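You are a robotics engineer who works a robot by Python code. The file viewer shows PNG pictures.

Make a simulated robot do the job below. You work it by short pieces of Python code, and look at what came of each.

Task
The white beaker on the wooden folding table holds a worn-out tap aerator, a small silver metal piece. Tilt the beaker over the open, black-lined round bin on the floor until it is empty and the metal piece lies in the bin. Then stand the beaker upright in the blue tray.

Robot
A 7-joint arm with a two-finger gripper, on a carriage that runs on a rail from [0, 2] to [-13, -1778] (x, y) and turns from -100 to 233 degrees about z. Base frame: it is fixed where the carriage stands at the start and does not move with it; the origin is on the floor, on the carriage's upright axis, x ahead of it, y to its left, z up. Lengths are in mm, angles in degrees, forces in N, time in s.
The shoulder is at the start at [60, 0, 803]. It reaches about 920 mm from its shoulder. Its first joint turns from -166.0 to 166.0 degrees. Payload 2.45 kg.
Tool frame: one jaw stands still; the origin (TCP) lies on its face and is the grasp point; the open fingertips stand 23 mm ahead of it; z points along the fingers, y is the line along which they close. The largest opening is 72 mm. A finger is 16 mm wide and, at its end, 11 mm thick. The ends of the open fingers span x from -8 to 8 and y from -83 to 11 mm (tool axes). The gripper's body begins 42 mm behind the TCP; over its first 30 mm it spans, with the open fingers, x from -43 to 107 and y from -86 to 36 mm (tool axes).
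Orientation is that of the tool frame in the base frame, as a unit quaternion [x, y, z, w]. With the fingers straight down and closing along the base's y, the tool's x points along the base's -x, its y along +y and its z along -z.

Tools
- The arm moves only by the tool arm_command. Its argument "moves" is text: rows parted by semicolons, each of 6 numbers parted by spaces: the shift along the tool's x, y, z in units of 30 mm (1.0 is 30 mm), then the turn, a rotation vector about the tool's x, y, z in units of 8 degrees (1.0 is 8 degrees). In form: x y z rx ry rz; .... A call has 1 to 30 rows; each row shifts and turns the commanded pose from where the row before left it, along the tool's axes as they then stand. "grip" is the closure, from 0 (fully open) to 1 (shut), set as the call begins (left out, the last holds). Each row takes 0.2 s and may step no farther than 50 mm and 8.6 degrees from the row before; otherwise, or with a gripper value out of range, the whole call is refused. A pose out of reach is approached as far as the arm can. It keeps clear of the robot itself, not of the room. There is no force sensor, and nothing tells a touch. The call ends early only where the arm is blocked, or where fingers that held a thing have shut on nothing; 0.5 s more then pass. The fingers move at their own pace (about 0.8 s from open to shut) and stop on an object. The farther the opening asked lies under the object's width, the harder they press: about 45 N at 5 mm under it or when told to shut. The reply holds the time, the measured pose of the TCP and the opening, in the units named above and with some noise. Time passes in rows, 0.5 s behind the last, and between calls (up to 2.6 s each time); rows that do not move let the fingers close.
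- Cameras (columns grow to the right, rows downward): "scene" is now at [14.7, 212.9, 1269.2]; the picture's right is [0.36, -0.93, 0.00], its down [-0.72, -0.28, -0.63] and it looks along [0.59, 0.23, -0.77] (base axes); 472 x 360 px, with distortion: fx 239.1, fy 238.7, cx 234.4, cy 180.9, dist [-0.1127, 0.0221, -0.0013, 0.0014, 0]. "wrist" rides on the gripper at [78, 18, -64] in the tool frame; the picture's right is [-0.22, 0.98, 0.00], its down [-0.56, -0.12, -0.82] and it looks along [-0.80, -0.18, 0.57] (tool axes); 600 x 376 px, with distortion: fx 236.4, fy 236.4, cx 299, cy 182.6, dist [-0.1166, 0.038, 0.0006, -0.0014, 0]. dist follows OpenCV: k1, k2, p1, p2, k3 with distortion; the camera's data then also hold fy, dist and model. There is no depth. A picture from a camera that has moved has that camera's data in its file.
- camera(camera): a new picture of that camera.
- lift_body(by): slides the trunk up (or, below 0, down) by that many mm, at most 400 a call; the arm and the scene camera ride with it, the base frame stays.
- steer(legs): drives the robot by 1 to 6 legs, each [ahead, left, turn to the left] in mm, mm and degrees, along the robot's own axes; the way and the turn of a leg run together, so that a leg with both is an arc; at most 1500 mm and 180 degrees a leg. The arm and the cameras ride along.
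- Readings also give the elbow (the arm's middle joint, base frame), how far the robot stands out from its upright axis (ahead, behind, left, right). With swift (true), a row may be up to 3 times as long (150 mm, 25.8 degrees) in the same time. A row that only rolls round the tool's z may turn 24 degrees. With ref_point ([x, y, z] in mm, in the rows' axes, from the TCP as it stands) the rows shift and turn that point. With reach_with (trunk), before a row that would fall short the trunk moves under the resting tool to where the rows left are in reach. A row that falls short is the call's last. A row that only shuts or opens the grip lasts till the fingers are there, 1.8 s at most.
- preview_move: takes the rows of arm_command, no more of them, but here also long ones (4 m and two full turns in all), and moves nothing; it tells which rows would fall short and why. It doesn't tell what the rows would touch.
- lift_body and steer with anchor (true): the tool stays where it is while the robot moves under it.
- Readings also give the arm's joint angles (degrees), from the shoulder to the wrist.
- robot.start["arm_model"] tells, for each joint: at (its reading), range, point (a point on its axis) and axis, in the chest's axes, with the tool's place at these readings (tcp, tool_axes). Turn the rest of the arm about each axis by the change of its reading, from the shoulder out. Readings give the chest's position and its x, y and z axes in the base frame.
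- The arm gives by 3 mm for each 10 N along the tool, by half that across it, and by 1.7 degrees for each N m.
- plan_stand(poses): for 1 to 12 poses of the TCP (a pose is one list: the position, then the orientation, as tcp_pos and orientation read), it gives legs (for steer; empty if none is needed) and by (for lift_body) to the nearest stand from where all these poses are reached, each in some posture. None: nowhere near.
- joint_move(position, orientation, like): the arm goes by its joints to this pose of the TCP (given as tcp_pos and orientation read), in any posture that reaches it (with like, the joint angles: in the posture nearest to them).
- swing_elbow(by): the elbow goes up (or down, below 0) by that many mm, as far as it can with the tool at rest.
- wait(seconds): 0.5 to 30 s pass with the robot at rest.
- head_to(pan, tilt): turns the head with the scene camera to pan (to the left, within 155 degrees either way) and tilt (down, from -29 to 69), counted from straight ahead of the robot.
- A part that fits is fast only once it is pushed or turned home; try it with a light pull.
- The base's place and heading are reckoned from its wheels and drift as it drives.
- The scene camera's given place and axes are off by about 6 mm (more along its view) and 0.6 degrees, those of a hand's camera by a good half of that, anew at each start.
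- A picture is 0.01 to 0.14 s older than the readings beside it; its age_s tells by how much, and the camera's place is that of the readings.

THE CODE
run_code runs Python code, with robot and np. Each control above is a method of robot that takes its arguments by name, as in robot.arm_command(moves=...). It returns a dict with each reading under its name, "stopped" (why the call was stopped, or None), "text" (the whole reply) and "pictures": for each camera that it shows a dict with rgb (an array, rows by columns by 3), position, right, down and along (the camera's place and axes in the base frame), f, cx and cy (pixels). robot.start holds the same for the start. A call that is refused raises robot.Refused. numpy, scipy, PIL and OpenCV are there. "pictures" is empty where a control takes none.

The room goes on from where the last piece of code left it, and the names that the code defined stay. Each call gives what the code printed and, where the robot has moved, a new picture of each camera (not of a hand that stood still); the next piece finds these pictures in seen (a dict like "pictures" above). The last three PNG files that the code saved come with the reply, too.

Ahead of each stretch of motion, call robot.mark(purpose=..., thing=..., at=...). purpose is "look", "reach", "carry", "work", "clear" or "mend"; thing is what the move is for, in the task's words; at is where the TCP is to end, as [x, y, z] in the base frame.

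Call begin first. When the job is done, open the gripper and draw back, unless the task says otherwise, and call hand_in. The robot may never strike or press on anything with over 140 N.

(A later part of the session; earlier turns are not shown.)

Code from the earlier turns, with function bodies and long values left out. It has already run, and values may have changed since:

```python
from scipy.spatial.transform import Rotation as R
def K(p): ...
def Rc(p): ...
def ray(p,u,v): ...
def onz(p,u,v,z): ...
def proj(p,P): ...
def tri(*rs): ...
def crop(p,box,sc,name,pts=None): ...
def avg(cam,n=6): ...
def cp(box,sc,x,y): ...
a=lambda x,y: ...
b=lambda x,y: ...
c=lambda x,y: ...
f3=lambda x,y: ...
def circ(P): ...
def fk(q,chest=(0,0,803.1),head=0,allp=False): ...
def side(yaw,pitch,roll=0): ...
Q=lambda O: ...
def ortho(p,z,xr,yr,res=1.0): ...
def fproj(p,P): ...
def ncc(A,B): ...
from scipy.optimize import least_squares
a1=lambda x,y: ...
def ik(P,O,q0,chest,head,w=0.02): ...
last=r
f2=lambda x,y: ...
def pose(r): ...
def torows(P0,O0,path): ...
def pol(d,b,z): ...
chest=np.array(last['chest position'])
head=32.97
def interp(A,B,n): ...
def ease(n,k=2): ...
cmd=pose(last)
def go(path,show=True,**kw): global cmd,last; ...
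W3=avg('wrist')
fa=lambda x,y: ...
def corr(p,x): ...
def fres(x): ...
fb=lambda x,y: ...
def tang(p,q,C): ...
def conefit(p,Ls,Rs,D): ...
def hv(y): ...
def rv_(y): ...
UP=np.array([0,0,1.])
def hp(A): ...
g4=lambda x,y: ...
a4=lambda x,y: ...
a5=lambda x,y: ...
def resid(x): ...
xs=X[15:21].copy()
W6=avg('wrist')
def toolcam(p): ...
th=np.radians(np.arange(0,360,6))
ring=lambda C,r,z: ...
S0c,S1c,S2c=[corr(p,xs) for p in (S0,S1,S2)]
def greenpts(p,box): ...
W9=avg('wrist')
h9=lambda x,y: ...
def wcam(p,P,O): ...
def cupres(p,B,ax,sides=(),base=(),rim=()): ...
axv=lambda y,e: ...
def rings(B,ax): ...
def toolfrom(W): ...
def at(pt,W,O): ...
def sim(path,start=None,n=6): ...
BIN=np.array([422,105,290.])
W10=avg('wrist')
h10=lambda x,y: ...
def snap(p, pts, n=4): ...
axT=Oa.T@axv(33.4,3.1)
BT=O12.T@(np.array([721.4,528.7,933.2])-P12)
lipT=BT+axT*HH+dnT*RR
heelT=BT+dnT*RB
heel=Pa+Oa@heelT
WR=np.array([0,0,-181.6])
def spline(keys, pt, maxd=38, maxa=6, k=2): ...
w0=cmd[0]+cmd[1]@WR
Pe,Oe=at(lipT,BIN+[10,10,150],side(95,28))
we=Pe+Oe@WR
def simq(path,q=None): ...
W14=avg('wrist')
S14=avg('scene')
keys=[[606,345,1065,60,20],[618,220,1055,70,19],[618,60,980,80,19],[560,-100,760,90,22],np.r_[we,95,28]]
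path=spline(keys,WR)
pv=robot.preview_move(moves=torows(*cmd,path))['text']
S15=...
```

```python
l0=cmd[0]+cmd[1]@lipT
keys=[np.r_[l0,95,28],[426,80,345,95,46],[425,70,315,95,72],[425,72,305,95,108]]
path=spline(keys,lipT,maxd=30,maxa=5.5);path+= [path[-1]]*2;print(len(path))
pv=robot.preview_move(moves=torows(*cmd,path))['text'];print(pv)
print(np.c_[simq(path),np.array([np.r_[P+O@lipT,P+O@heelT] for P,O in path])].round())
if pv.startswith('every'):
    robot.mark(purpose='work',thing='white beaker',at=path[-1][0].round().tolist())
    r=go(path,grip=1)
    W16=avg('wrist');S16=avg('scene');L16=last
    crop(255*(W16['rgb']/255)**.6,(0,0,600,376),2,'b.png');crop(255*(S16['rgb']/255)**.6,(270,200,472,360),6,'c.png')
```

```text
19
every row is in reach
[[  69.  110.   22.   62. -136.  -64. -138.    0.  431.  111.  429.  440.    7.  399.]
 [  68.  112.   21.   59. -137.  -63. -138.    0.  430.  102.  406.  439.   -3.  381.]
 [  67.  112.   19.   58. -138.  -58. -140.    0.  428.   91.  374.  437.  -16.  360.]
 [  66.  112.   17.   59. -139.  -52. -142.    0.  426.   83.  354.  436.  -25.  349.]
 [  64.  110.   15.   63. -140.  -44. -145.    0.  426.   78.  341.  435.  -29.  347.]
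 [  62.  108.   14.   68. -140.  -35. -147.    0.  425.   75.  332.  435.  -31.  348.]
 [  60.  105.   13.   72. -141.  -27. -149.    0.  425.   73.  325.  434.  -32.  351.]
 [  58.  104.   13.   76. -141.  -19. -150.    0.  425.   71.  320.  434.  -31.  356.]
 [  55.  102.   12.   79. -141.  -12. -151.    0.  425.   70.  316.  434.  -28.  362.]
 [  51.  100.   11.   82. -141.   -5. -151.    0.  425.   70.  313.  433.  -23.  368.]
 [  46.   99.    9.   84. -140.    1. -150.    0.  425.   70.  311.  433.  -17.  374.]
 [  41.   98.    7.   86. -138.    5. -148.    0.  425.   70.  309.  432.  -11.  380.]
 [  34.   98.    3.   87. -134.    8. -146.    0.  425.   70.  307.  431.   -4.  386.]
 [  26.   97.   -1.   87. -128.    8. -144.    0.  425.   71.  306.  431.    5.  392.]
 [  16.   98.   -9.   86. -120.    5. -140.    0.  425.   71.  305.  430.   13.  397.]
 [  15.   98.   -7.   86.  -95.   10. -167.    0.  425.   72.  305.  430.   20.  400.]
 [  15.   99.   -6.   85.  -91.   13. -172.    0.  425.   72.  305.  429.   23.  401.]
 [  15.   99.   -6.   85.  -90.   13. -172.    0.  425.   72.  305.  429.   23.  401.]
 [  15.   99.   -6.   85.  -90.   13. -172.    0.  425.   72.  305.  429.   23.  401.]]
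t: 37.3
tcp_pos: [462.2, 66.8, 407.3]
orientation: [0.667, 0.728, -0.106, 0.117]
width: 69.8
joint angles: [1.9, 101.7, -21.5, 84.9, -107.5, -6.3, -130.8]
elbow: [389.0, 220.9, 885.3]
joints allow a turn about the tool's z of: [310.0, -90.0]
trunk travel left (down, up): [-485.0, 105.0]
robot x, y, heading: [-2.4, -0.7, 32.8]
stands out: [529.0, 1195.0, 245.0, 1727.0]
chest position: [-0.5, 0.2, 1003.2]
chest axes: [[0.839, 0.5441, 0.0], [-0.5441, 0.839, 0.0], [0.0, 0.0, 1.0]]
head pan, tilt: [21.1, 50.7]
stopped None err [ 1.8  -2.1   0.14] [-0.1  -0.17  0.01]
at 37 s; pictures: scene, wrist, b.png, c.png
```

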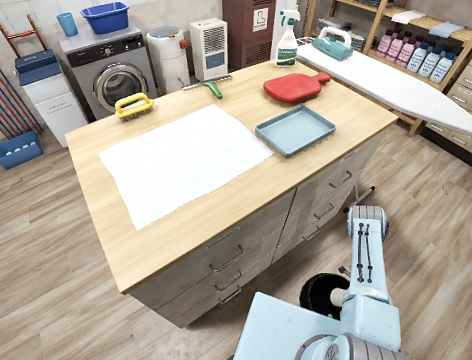

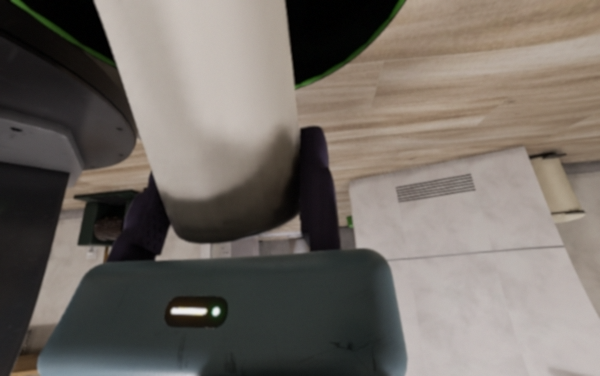

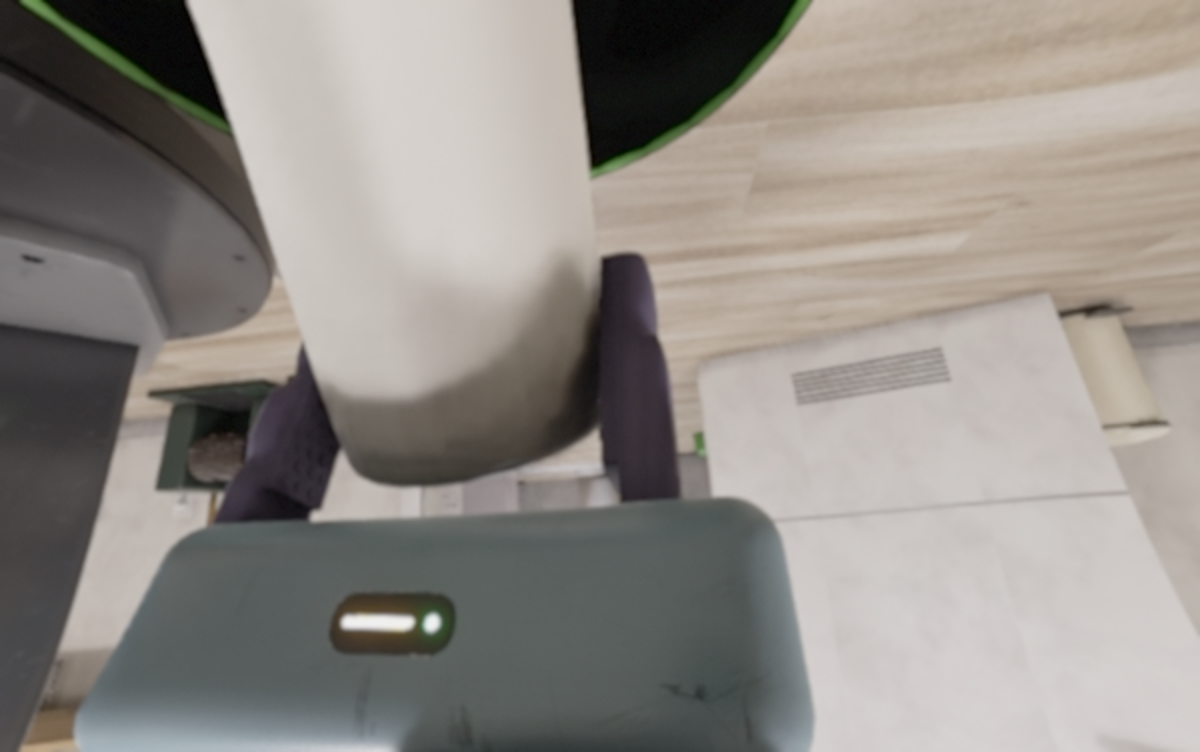

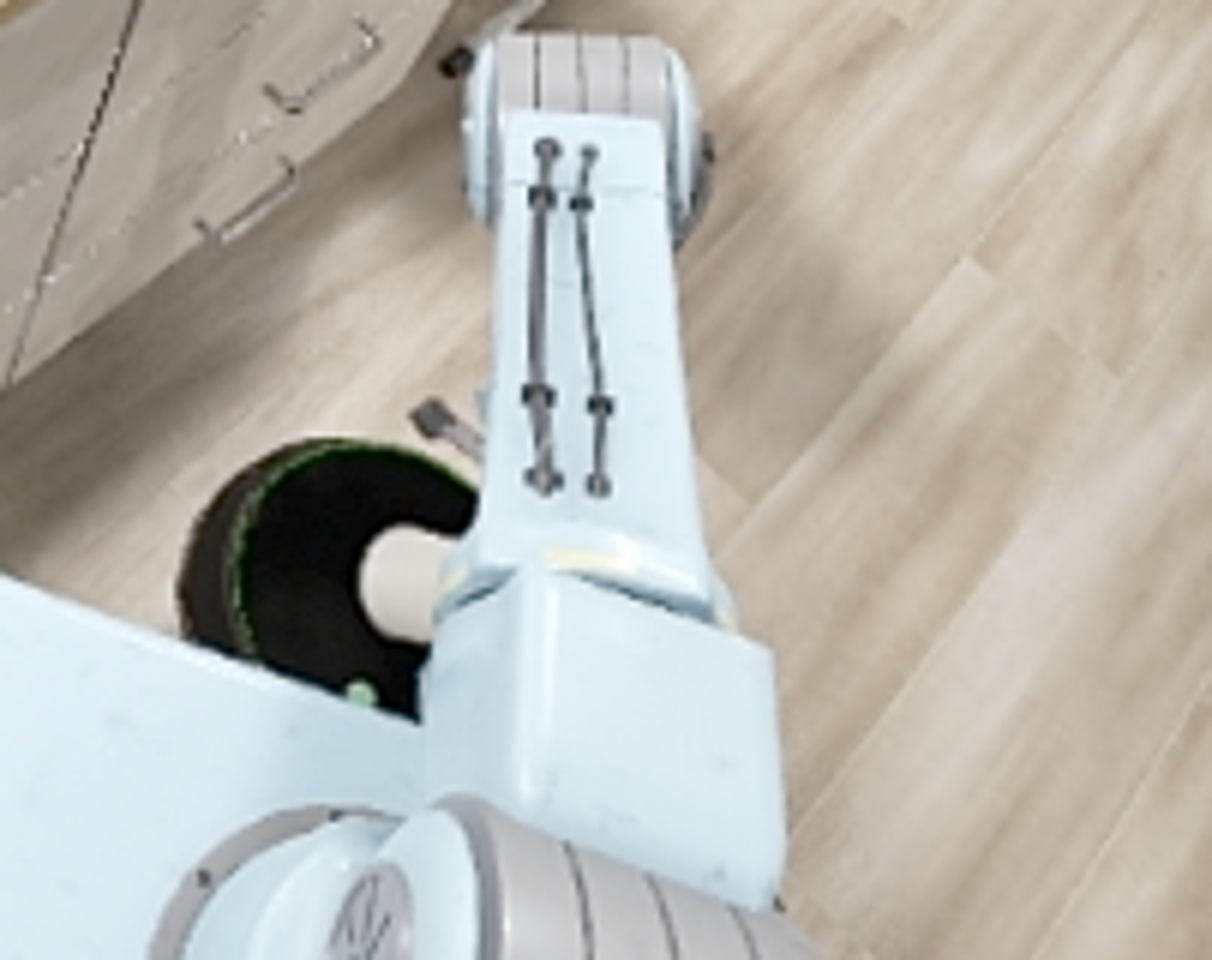

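```python
print('aerator',onz(corr(S16,xs),*cp((270,200),6,362,694),15))
Wt=lambda W:wcam(W,*toolfrom(W))
print('FL top',tri(ray(Wt(W3),*f2(186,329)),ray(Wt(W9),*f2(107,388)),ray(Wt(W10),*f2(60,362))))
crop(W10,(0,160,130,376),5,'a.png');crop(W14,(0,90,210,376),4,'b.png')
P14,O14=toolfrom(W14)
pts=[(-43,y,z) for y in(-15,15) for z in (-50,-72,-95)]+[(35*np.cos(t),35*np.sin(t),-75) for t in th[::2]]+[(x,-86,z) for x in(-24,24) for z in(-42,-70)]
crop(S14,(330,90,420,150),14,'c.png',fproj(corr(S14,xs),np.array([P14+O14@np.array(v) for v in pts])))
for z in (926,930):
    print(z,[onz(corr(S15,xs),*f3(*q),z).round() for q in [(862,459),(1008,380),(910,315),(765,381)]])
```

```text
aerator [455.18  42.25  15.  ]
FL top (array([622.99, 702.13, 929.58]), [0.5908728188259222, 1.0594511788101564, 0.5372128905120823])
926 [array([368., 539., 926.]), array([620., 535., 926.]), array([623., 707., 926.]), array([367., 708., 926.])]
930 [array([365., 537., 930.]), array([614., 533., 930.]), array([618., 703., 930.]), array([364., 704., 930.])]
at 37 s; pictures: a.png, b.png, c.png
```

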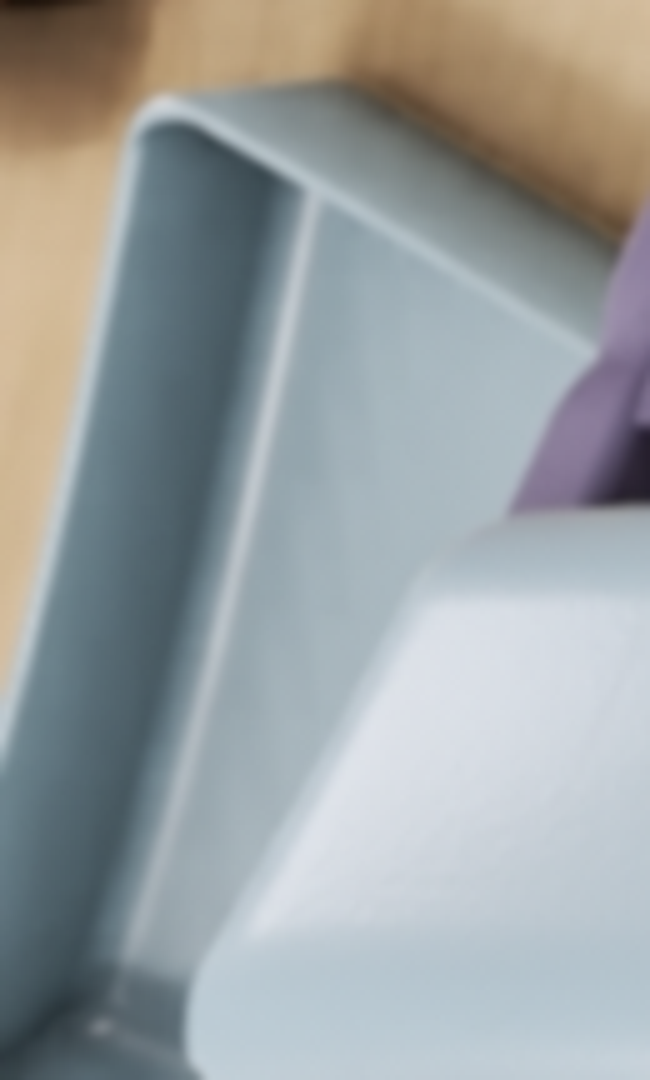

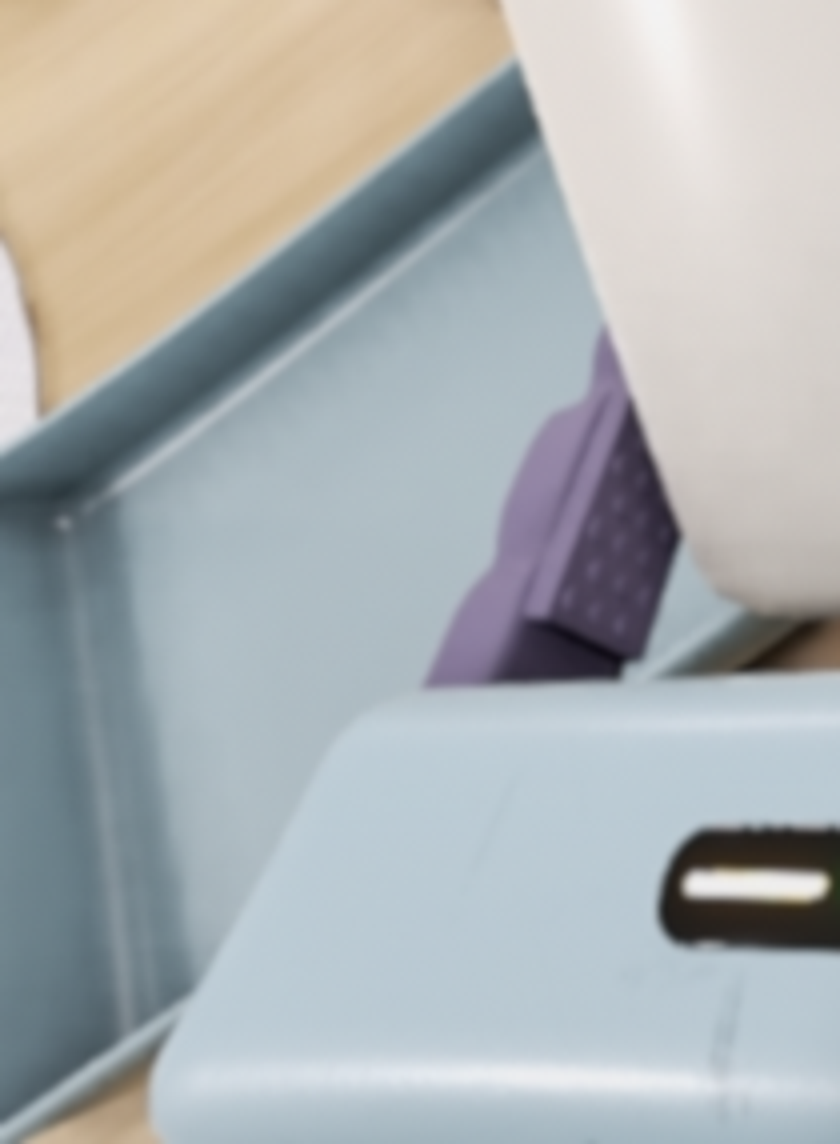

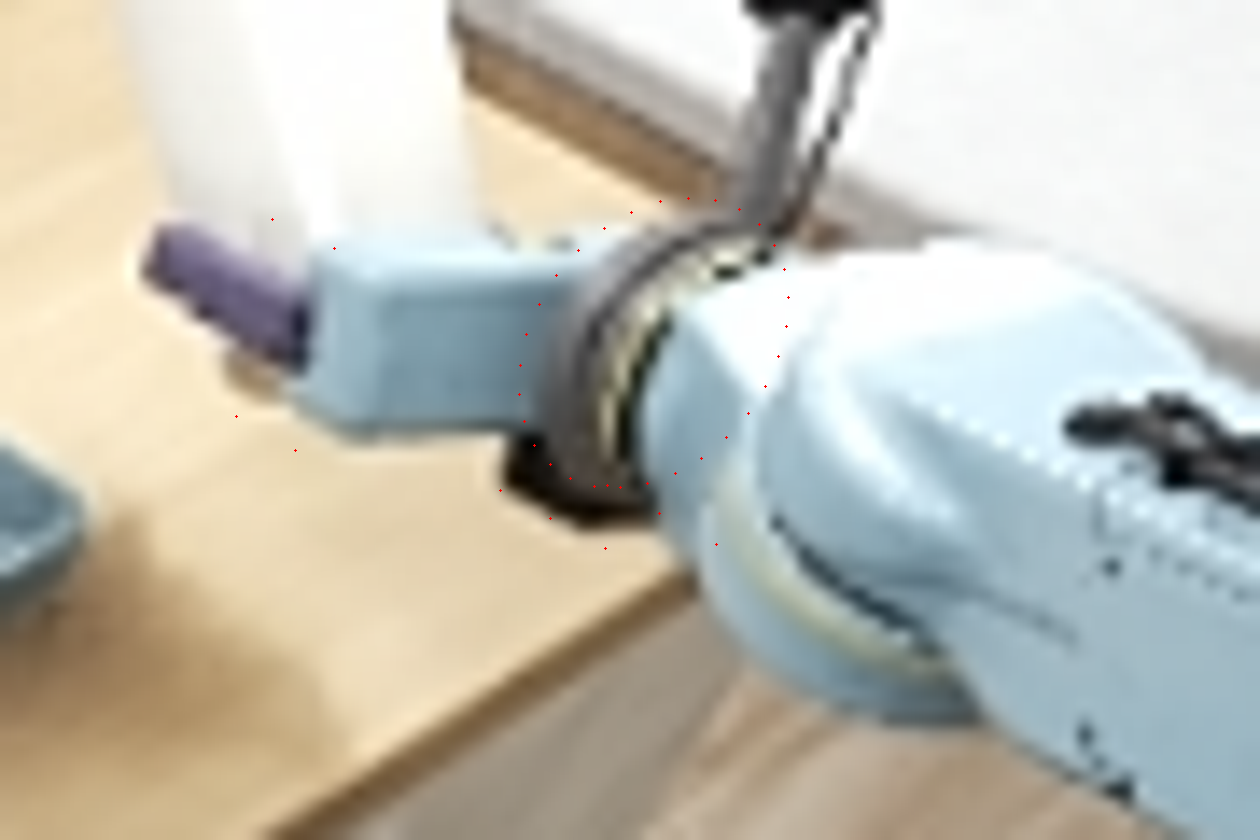

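```python
print('NL floor',tri(ray(Wt(W10),*cp((0,160),5,100,1027)),ray(Wt(W14),*cp((0,90),4,63,522))))
hz=heel[2]   # heel height (in my tool model) with the beaker lying on the table
Pl,Ol=at(heelT,[402,602,hz+3+14],side(5,45));wl=Pl+Ol@WR;print(Pl,wl)
w0=cmd[0]+cmd[1]@WR;print(w0)
PV=np.array([7.4,-36,15])
for keys in ([np.r_[w0,95,108],[470,130,760,72,88],[470,190,1000,45,62],[420,340,1170,22,48],[330,510,1170,9,45],np.r_[wl,5,45]],
             [np.r_[w0,95,108],[480,130,760,65,98],[480,190,1020,30,78],[420,340,1190,12,58],[330,510,1175,6,47],np.r_[wl,5,45]]):
    path=spline(keys,WR,maxd=42,maxa=7);print(len(path))
    Xl=Pl-UP*14+Ol@PV
    more=[at(PV,Xl,side(5,p)) for p in np.linspace(45,113,10)]+[at(PV,Xl+np.array([108,27,0])*t+UP*30*np.sin(np.pi*t),side(5+7*t,113-87*t)) for t in np.linspace(0,1,13)[1:]]
    print(robot.preview_move(moves=torows(*cmd,(path+more)[::2]))['text'])
    print(np.c_[simq(path+more),np.array([np.r_[P+O@lipT,P+O@heelT] for P,O in path+more])].round()[::2])
```

```text
NL floor (array([383.02, 693.46, 911.29]), [0.0668412341959557, 0.0668412341961411])
[419.33 568.38 955.68] [ 291.41  557.19 1084.09]
[455.51 124.81 579.87]
26
every row is in reach
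[[   5.   99.  -18.   87. -108.   -4. -133.    0.  425.   80.  317.  427.   29.  412.]
 [  14.   87.   -7.   97. -111.    2. -136.    0.  429.  123.  381.  423.   60.  468.]
 [  24.   76.    5.  106. -114.    6. -133.    0.  446.  173.  462.  425.  100.  539.]
 [  32.   67.   16.  113. -116.   10. -128.    0.  469.  219.  544.  434.  140.  610.]
 [  38.   60.   26.  117. -117.   13. -122.    0.  499.  263.  626.  449.  183.  679.]
 [  41.   53.   35.  119. -115.   15. -115.    0.  532.  303.  708.  469.  225.  749.]
 [  41.   46.   40.  117. -110.   17. -110.    0.  568.  337.  791.  492.  265.  820.]
 [  39.   39.   43.  115. -100.   21. -110.    0.  591.  371.  872.  505.  308.  892.]
 [  34.   34.   46.  110.  -92.   29. -110.    0.  604.  411.  949.  510.  359.  961.]
 [  21.   33.   44.  103.  -94.   43. -103.    0.  601.  469.  992.  499.  432.  996.]
 [   7.   36.   41.   96.  -97.   58.  -99.    0.  573.  535.  998.  468.  510. 1000.]
 [  -6.   41.   37.   87.  -99.   70.  -97.    0.  533.  591.  989.  426.  577.  989.]
 [ -11.   47.   35.   87. -103.   72.  -88.    0.  513.  609.  928.  406.  599.  928.]
 [ -12.   49.   34.   88. -106.   72.  -84.    0.  510.  611.  901.  402.  602.  901.]
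 [  -6.   52.   42.   81.  -91.   73. -101.    0.  498.  610.  882.  394.  601.  910.]
 [  -2.   55.   48.   72.  -79.   80. -118.    0.  481.  609.  866.  388.  601.  921.]
 [  -1.   60.   51.   61.  -71.   91. -134.    0.  462.  607.  856.  386.  601.  933.]
 [  -2.   66.   52.   46.  -67.  108. -151.    0.  440.  605.  851.  387.  601.  945.]
 [  -4.   67.   50.   40.  -69.  113. -156.    0.  448.  608.  859.  396.  602.  953.]
 [  -3.   63.   50.   49.  -73.  100. -146.    0.  487.  615.  877.  413.  606.  955.]
 [  -3.   59.   49.   57.  -80.   88. -135.    0.  524.  622.  894.  433.  610.  951.]
 [  -3.   56.   46.   65.  -89.   77. -121.    0.  558.  630.  908.  456.  614.  940.]
 [  -5.   55.   40.   72. -103.   69. -105.    0.  588.  638.  918.  482.  619.  924.]
 [  -8.   57.   34.   77. -121.   67.  -87.    0.  613.  646.  925.  509.  625.  903.]]
27
every row is in reach
[[   3.  100.  -20.   87. -107.   -6. -131.    0.  425.   76.  317.  428.   26.  413.]
 [   3.   91.  -20.   95. -104.  -11. -124.    0.  430.   99.  376.  423.   44.  469.]
 [   3.   80.  -21.  104. -102.  -17. -114.    0.  443.  132.  452.  421.   73.  541.]
 [   2.   69.  -22.  111. -100.  -22. -104.    0.  459.  166.  532.  421.  107.  615.]
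 [  -1.   59.  -25.  116. -101.  -26.  -90.    0.  483.  203.  611.  430.  146.  686.]
 [  -7.   50.  -30.  117. -103.  -30.  -74.    0.  513.  238.  688.  446.  186.  756.]
 [ -14.   43.  -36.  116. -107.  -33.  -57.    0.  548.  271.  766.  468.  227.  824.]
 [ -24.   38.  -45.  113. -113.  -35.  -40.    0.  571.  308.  844.  482.  271.  891.]
 [ -37.   36.  -55.  109. -118.  -37.  -22.    0.  584.  351.  918.  487.  321.  955.]
 [ -50.   39.  -65.  104. -122.  -38.   -4.    0.  587.  410.  975.  484.  388.  999.]
 [ -59.   47.  -71.   98. -123.  -39.   11.    0.  574.  484.  991.  468.  468. 1005.]
 [ -65.   56.  -76.   90. -124.  -43.   27.    0.  548.  555.  999.  440.  543. 1004.]
 [ -69.   65.  -76.   87. -124.  -42.   36.    0.  520.  600.  952.  412.  591.  952.]
 [ -69.   68.  -75.   87. -122.  -40.   38.    0.  510.  611.  915.  402.  602.  915.]
 [ -66.   66.  -71.   85. -121.  -46.   38.    0.  504.  611.  891.  398.  602.  905.]
 [ -58.   61.  -63.   77. -118.  -63.   42.    0.  490.  610.  873.  391.  601.  915.]
 [ -48.   59.  -54.   67. -114.  -81.   49.    0.  472.  608.  860.  387.  601.  927.]
 [ -37.   61.  -43.   54. -107. -101.   60.    0.  451.  606.  853.  386.  601.  939.]
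 [ -25.   66.  -29.   36.  -97. -124.   80.    0.  428.  604.  851.  388.  601.  951.]
 [ -32.   63.  -40.   44. -105. -108.   66.    0.  468.  611.  867.  404.  604.  954.]
 [ -39.   61.  -51.   53. -113.  -91.   54.    0.  506.  619.  886.  423.  608.  954.]
 [ -47.   62.  -60.   61. -118.  -72.   44.    0.  542.  626.  902.  444.  612.  947.]
 [ -53.   65.  -67.   69. -120.  -54.   35.    0.  574.  635.  914.  469.  617.  933.]
 [ -57.   70.  -71.   75. -121.  -34.   28.    0.  601.  642.  922.  495.  622.  914.]
 [ -58.   78.  -74.   78. -120.  -16.   24.    0.  624.  649.  928.  524.  628.  893.]]
at 37 s; pictures: scene, wrist
```

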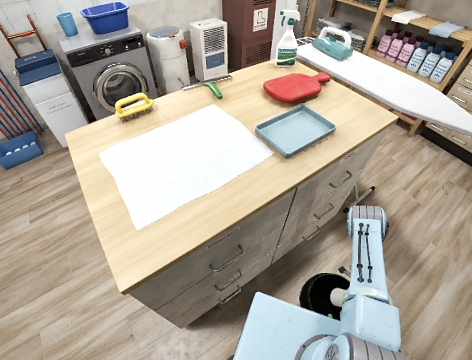

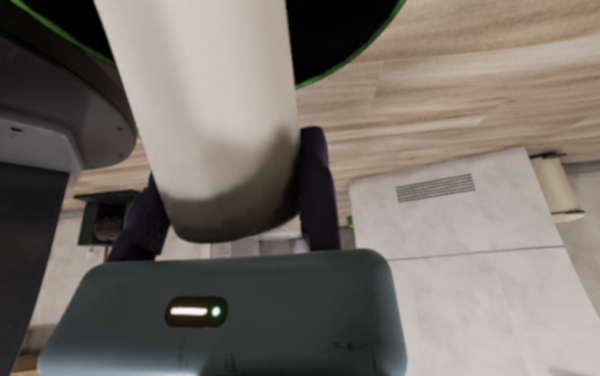

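```python
Pl,Ol=at(heelT,[404,602,hz+4.5+12],side(5,45));wl=Pl+Ol@WR
keys=[np.r_[w0,95,108],[470,110,760,74,88],[470,135,1000,50,62],[425,290,1175,26,48],[335,500,1170,10,45],np.r_[wl,5,45]]
path=spline(keys,WR,maxd=43,maxa=7)
path+=[(Pl-UP*7,Ol),(Pl-UP*10.5,Ol),(Pl-UP*12,Ol)];print(len(path))
def clear_table(P,O):
    pts=np.vstack([rings(BT,axT),[(x,y,z) for x in(-24,24) for y in(-86,36) for z in(-42,-70)],[(0,-83,23)]])@O.T+P
    return np.hypot(np.maximum(438-pts[:,1],0),np.maximum(pts[:,2]-900,0)).min()
print([round(clear_table(*p)) for p in path])
pv=robot.preview_move(moves=torows(*cmd,path))['text'];print(pv)
print(simq(path).round()[::3])
if pv.startswith('every') and len(path)<=30 and min(clear_table(*p) for p in path[:-7])>50:
    robot.mark(purpose='carry',thing='white beaker',at=path[-1][0].round().tolist())
    r=go(path,grip=1)
    W17=avg('wrist');S17=avg('scene');L17=last
    P,O=toolfrom(W17);print(P-cmd[0],np.degrees(R.from_matrix(cmd[1].T@O).as_rotvec()))
    crop(W17,(0,0,600,376),2,'b.png');crop(S17,(230,80,370,190),9,'c.png');crop(255*(S17['rgb']/255)**.6,(270,240,390,360),8,'a.png')
```

```text
29
[293, 282, 265, 246, 228, 210, 193, 176, 160, 146, 133, 121, 107, 89, 77, 77, 88, 96, 99, 101, 102, 102, 89, 53, 27, 14, 7, 4, 2]
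every row is in reach
[[   5.   99.  -17.   88. -109.   -3. -134.    0.]
 [  23.   80.    1.  103. -117.    6. -136.    0.]
 [  36.   66.   17.  115. -119.   10. -130.    0.]
 [  45.   53.   31.  121. -117.   10. -121.    0.]
 [  47.   41.   39.  121. -106.    9. -114.    0.]
 [  42.   31.   45.  116.  -87.   17. -118.    0.]
 [  22.   30.   42.  106.  -93.   38. -102.    0.]
 [   0.   37.   37.   93.  -96.   61.  -98.    0.]
 [ -12.   47.   33.   87. -102.   70.  -88.    0.]
 [ -13.   49.   32.   88. -104.   70.  -85.    0.]]
t: 43.5
tcp_pos: [420.9, 568.9, 943.1]
orientation: [0.922, 0.04, 0.384, -0.018]
width: 69.8
joint angles: [-13.0, 48.9, 31.8, 87.7, -104.2, 70.3, -84.2]
elbow: [261.8, 282.4, 1242.8]
joints allow a turn about the tool's z of: [290.0, -80.0]
trunk travel left (down, up): [-485.0, 105.0]
robot x, y, heading: [-2.4, -0.7, 32.8]
stands out: [720.0, 1195.0, 365.0, 1727.0]
chest position: [-0.2, -0.7, 1001.5]
chest axes: [[0.839, 0.5441, 0.0001], [-0.5441, 0.839, 0.0001], [-0.0001, -0.0001, 1.0]]
head pan, tilt: [21.1, 50.7]
stopped None err [-0.43  0.52 -0.08] [0.12 0.23 0.08]
[ 1.87 -0.31  0.1 ] [0.03 0.35 0.11]
at 43 s; pictures: scene, wrist, b.png, c.png, a.png
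```

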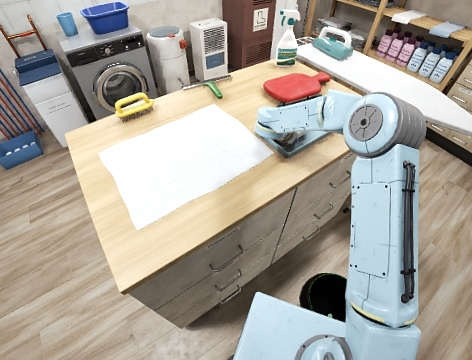

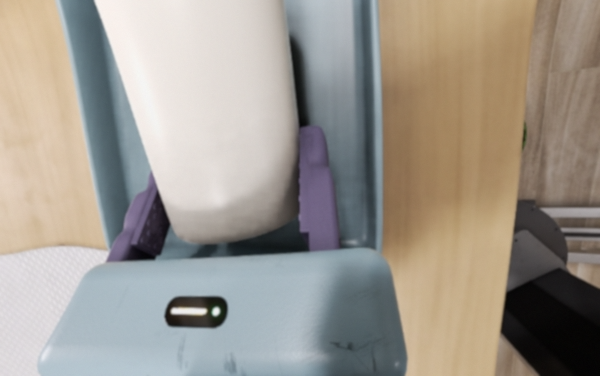

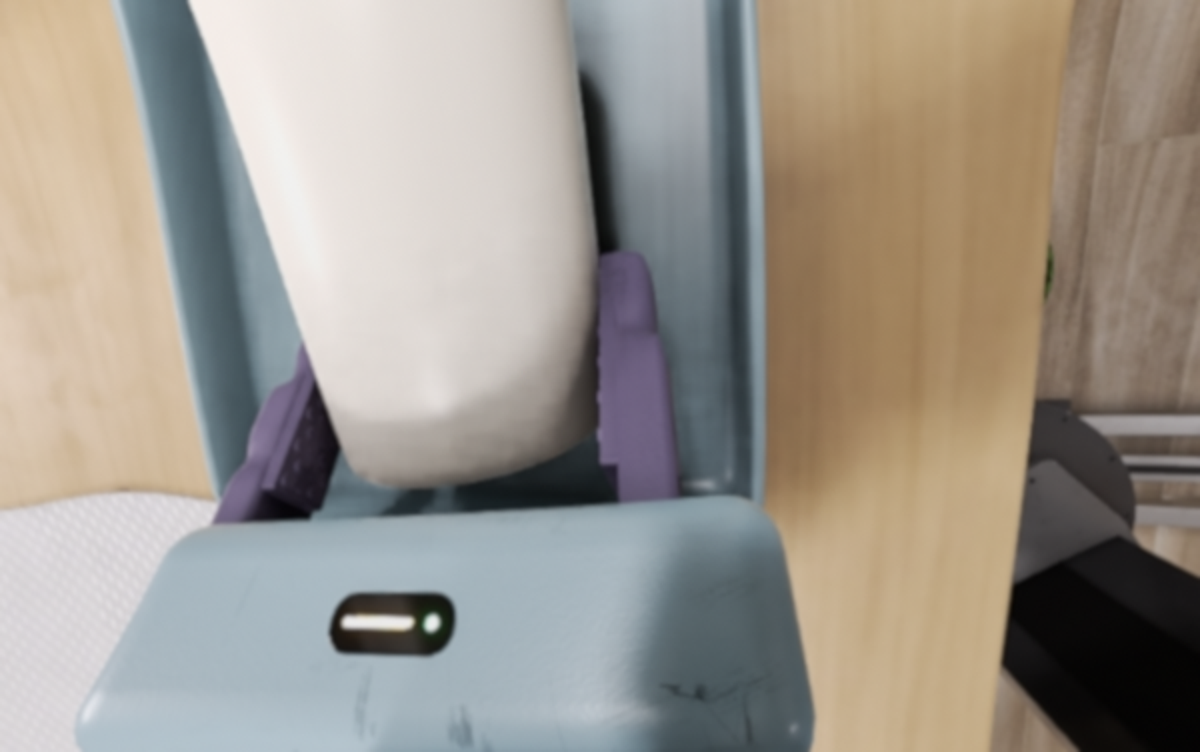

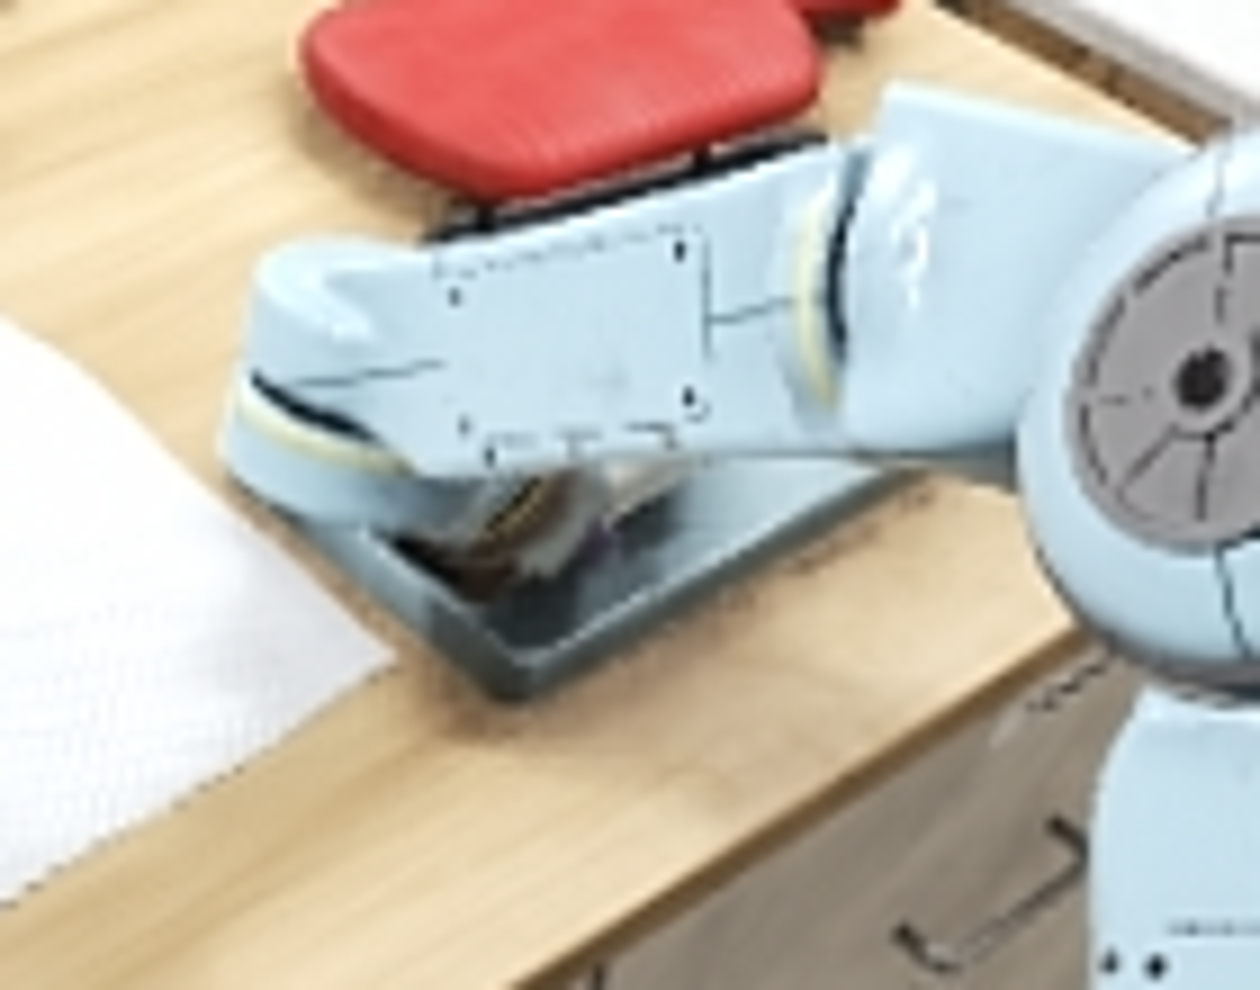

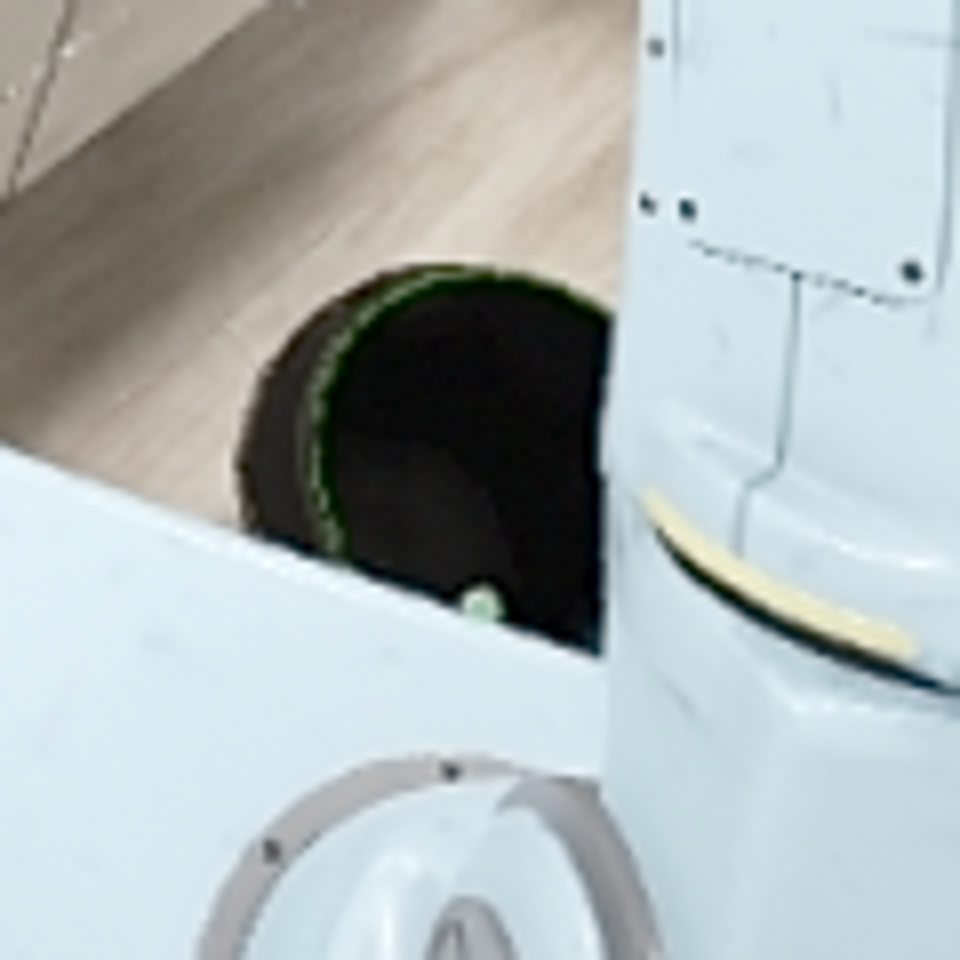

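```python
Xl=cmd[0]+cmd[1]@PV
ts=ease(13,2)
path=[at(PV,Xl+rv_(5)*1.1-hv(5)*1,side(5,45))]+[at(PV,Xl+rv_(5)*1.1-hv(5)*(1+2.5*min(1,3*t))-UP*1.0*t,side(5,45+68*t)) for t in ts]
pv=robot.preview_move(moves=torows(*cmd,path))['text'];print(pv)
Blie=cmd[0]+cmd[1]@BT
if pv.startswith('every'):
    robot.mark(purpose='mend',thing='white beaker',at=path[-1][0].round().tolist())
    r=go(path,grip=0)
    W18=avg('wrist');S18=avg('scene');L18=last
    crop(W18,(0,0,600,376),2,'b.png',fproj(wcam(W18,*cmd),rings(Blie,axv(5,3.1))[:60]));crop(S18,(230,60,370,170),9,'c.png')
    im=W18['rgb'];crop(np.clip((im-40)*1.5,0,255),(0,0,340,260),4,'a.png')
    print(cmd[1].T@(Blie-cmd[0]),cmd[1].T@axv(5,3.1))
```

```text
every row is in reach
t: 46.7
tcp_pos: [433.2, 568.9, 953.3]
orientation: [0.979, 0.043, -0.201, 0.007]
width: 72.1
joint angles: [-4.9, 68.5, 45.9, 37.7, -61.9, 117.9, -160.7]
elbow: [339.7, 291.1, 1126.8]
joints allow a turn about the tool's z of: [350.0, -10.0]
trunk travel left (down, up): [-485.0, 105.0]
robot x, y, heading: [-2.4, -0.7, 32.8]
stands out: [792.0, 1195.0, 322.0, 1727.0]
chest position: [-0.2, -0.5, 1001.5]
chest axes: [[0.839, 0.5441, 0.0], [-0.5441, 0.839, -0.0002], [-0.0001, 0.0001, 1.0]]
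head pan, tilt: [21.1, 50.7]
stopped None err [ 0.43  0.62 -0.2 ] [ 0.19 -0.2  -0.07]
[-18.29 -36.1   27.32] [ 0.9   0.   -0.44]
at 47 s; pictures: scene, wrist, b.png, c.png, a.png
```

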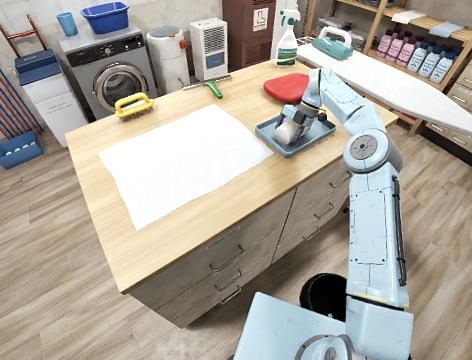

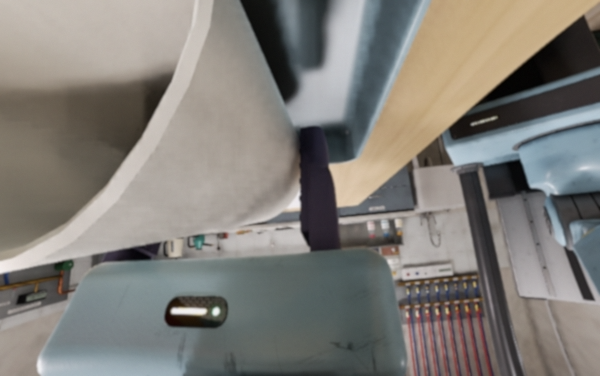

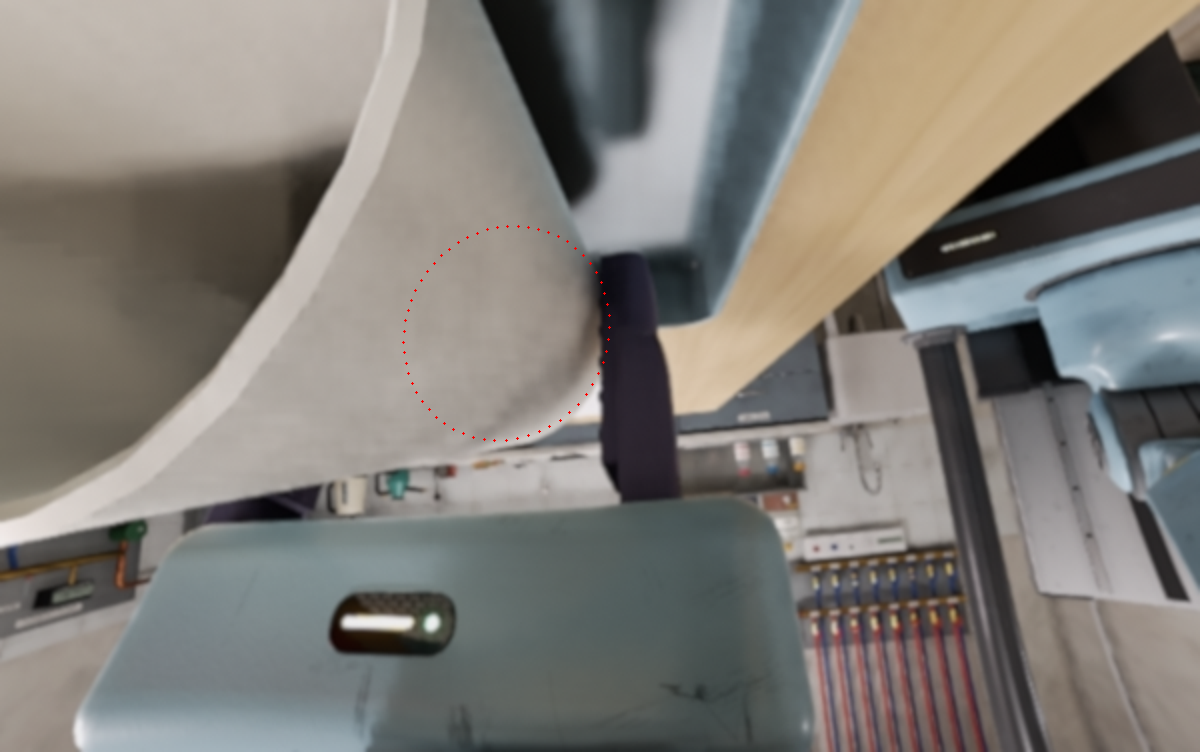

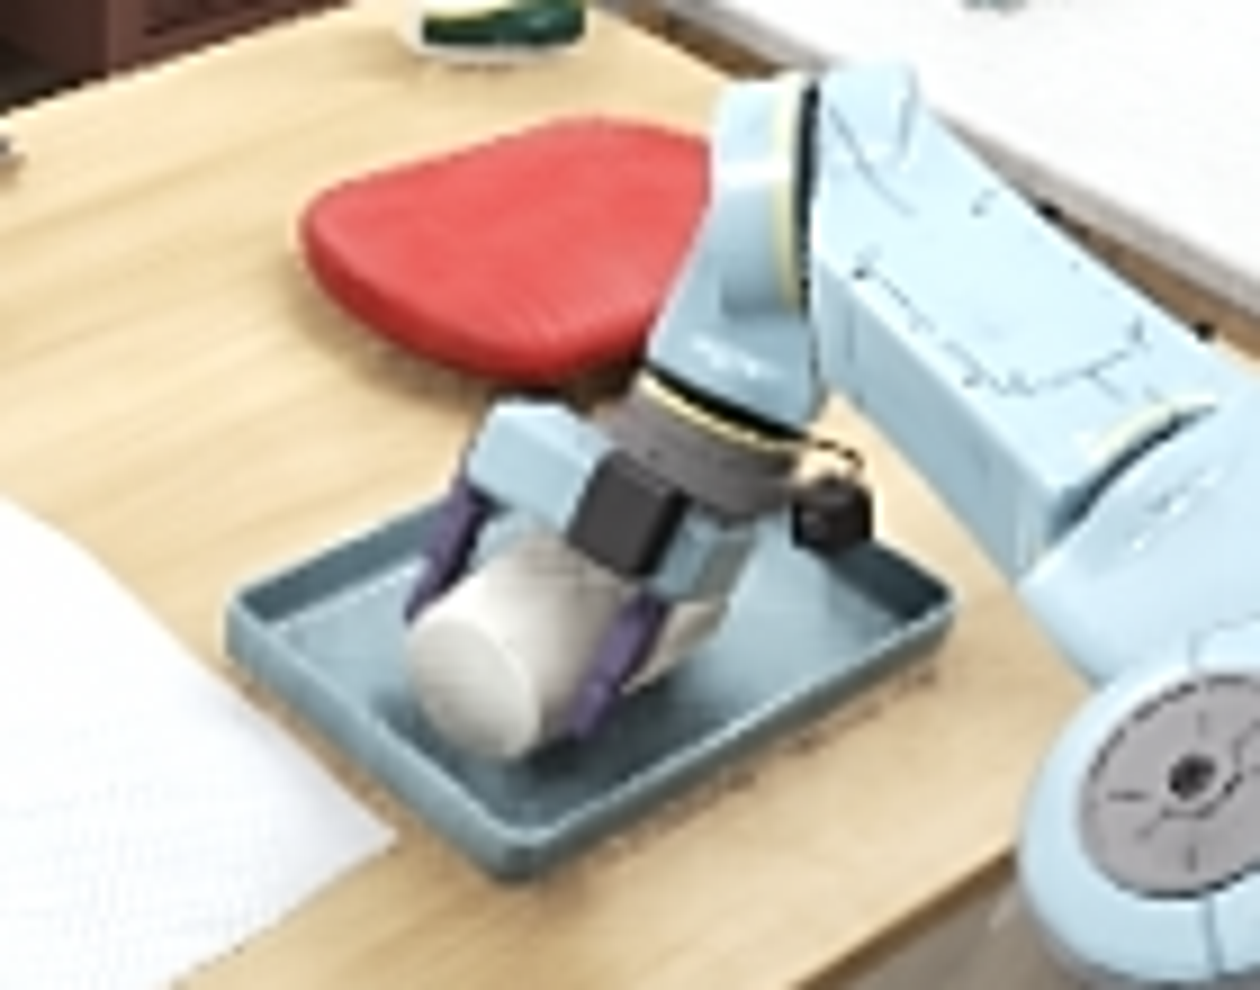

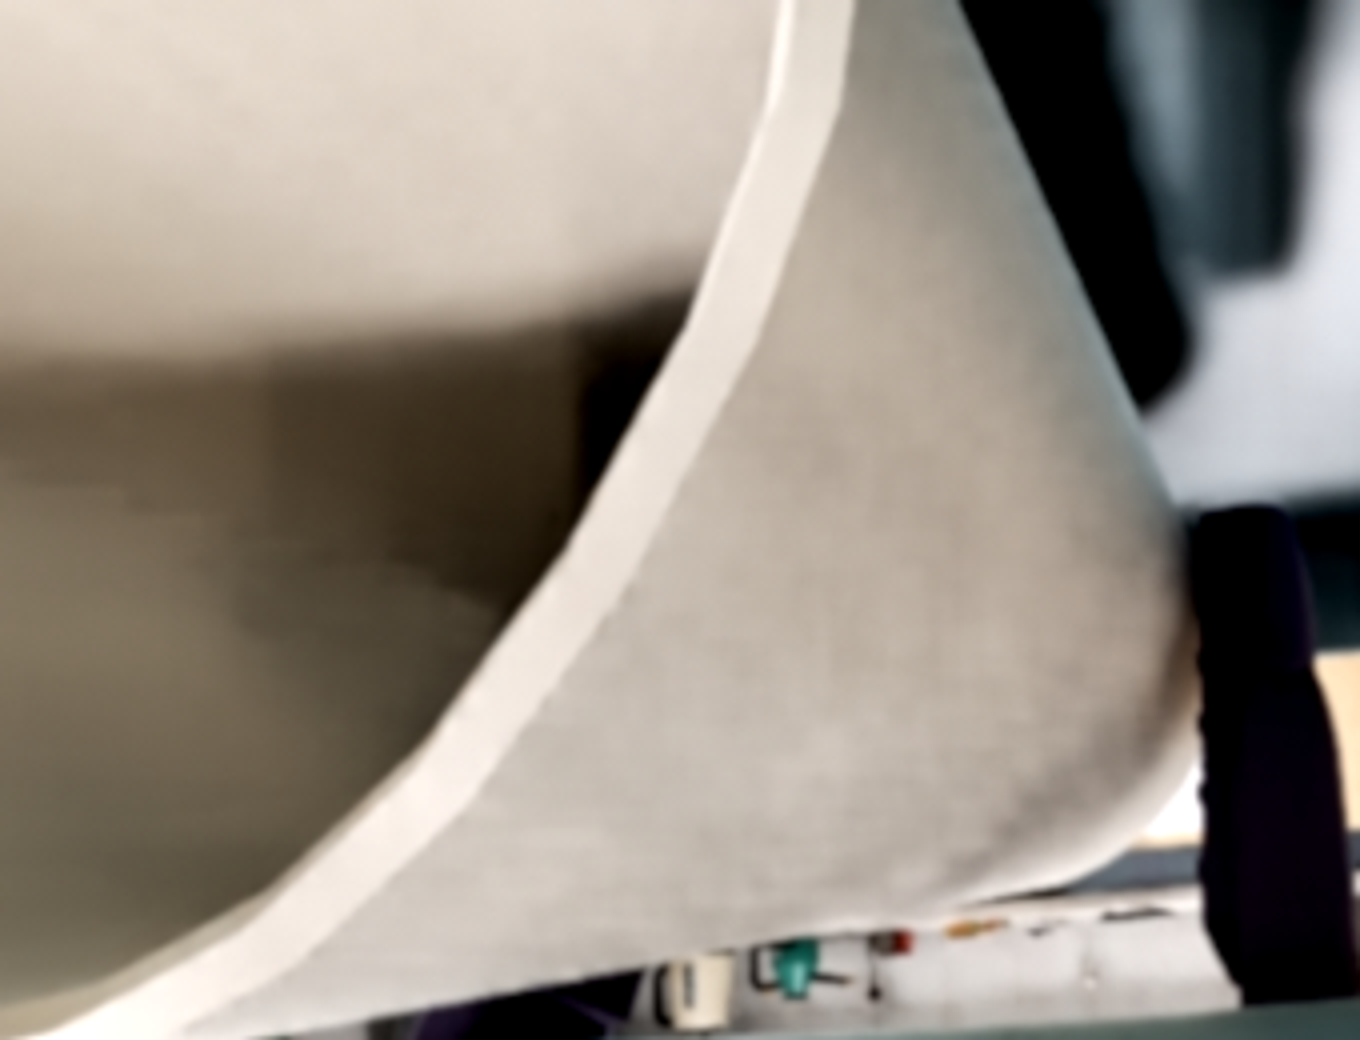

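```python
RB,RR,HH=34.2,40.1,108
sd18=[g4(*q) for q in [(965,10),(1035,170),(1100,325),(1160,470),(400,1010),(600,966),(800,935)]]
rm18=[g4(*q) for q in [(857,5),(842,110),(757,340),(635,575),(470,805),(280,980)]]
bs18=[g4(*q) for q in [(1050,884),(1110,860),(1160,815),(1190,765)]]
axt=lambda p,y:np.array([np.cos(np.radians(p))*np.cos(np.radians(y)),np.sin(np.radians(y)),-np.sin(np.radians(p))*np.cos(np.radians(y))])
def fitT(W,sd,bs,rm,x0):
    s=least_squares(lambda x:cupres(toolcam(W),x[:3],axt(*x[3:]),sd,bs,rm),x0,diff_step=1e-3,x_scale=1);print(s.x,s.fun);return s.x
x18=fitT(W18,sd18,bs18,rm18,[-18,-36,27,26,.5])
x6=fitT(W6,[f2(*q) for q in [(507,10),(545,115),(585,235),(50,484),(200,471),(400,459)]],[f2(*q) for q in [(500,451),(545,436),(580,408)]],[f2(*q) for q in [(293,3),(193,152),(68,295),(5,340)]],[-12,-36,22,23,.5])
for x in (x18,x6):
    B,ax=x[:3],axt(*x[3:])
    for xx in (7.4,-7.4): h=(xx-B[0])/ax[0];print(' h',round(h,1),B+ax*h)
    print(' block over base',(np.array([-43,0,-42])-B)@ax)
```

```text
[-19.97 -37.1   27.4   26.06  -0.36] [-0.01  0.11  0.11  0.09 -0.04 -0.38  0.17  0.04  0.34  0.08  0.44  0.17  0.03  0.08  0.04  0.1   0.23]
[-12.97 -35.73  22.14  22.86   0.11] [-0.1   0.08 -0.1   0.05 -0.07  0.17  0.12  0.12  0.14  0.02  0.05  0.1   0.12]
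 h 30.5 [  7.4  -37.29  14.01]
 h 14.0 [ -7.4  -37.19  21.25]
 block over base 9.572536453386958
 h 22.1 [  7.4  -35.69  13.55]
 h 6.0 [ -7.4  -35.72  19.79]
 block over base -2.675935110106729
at 47 s; pictures: none, as the robot has not moved
```

```python
robot.mark(purpose='mend',thing='white beaker',at=cmd[0].round().tolist())
r=go([cmd]*2,grip=1)
W19=avg('wrist',3)
B2=x18[:3].copy();B2[1]=-35.5;ax2=axt(x18[3],0);dn2=np.array([np.sin(np.radians(x18[3])),0,np.cos(np.radians(x18[3]))])
heel2=B2+dn2*RB;h0=cmd[0]+cmd[1]@heel2;print('heel',h0)
hF=np.array([540,628,h0[2]])+hv(12)*RB
def upr(t): return at(heel2,h0+(hF-h0)*t**1.3+UP*6*min(1,t*6),side(5+7*t,113-(113-x18[3])*t))
if 66<r['width']<71.5:
    path=[upr(t) for t in ease(6,1)*0.3]
    robot.mark(purpose='carry',thing='white beaker',at=upr(1)[0].round().tolist())
    r=go(path,grip=1)
W20=avg('wrist');S20=avg('scene')
crop(W19,(0,0,600,376),2,'a.png');crop(W20,(0,0,600,376),2,'b.png');crop(S20,(230,60,370,170),9,'c.png')
```

```text
t: 47.6
tcp_pos: [433.3, 568.9, 953.2]
orientation: [0.979, 0.043, -0.201, 0.007]
width: 69.6
joint angles: [-4.9, 68.5, 45.9, 37.7, -62.0, 117.9, -160.7]
elbow: [339.7, 291.1, 1126.8]
joints allow a turn about the tool's z of: [350.0, -10.0]
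trunk travel left (down, up): [-485.0, 105.0]
robot x, y, heading: [-2.4, -0.7, 32.8]
stands out: [792.0, 1195.0, 319.0, 1727.0]
chest position: [-0.1, -0.6, 1001.5]
chest axes: [[0.839, 0.5441, 0.0], [-0.5441, 0.839, 0.0], [0.0, 0.0, 1.0]]
head pan, tilt: [21.1, 50.7]
stopped None err [ 0.53  0.62 -0.3 ] [ 0.19 -0.2  -0.07]
heel [402.51 601.27 901.93]
t: 49.3
tcp_pos: [444.5, 572.4, 964.7]
orientation: [0.998, 0.063, 0.025, -0.002]
width: 69.6
joint angles: [-2.9, 58.9, 46.5, 57.5, -69.3, 90.9, -138.8]
elbow: [326.0, 265.8, 1190.1]
joints allow a turn about the tool's z of: [360.0, -30.0]
trunk travel left (down, up): [-485.0, 105.0]
robot x, y, heading: [-2.4, -0.7, 32.8]
stands out: [772.0, 1195.0, 320.0, 1727.0]
chest position: [-0.0, -0.6, 1001.5]
chest axes: [[0.839, 0.5441, -0.0001], [-0.5441, 0.839, 0.0], [0.0001, 0.0, 1.0]]
head pan, tilt: [21.1, 50.7]
stopped None err [ 0.06 -0.94 -1.54] [ 0.05 -0.21 -0.12]
at 49 s; pictures: scene, wrist, a.png, b.png, c.png
```

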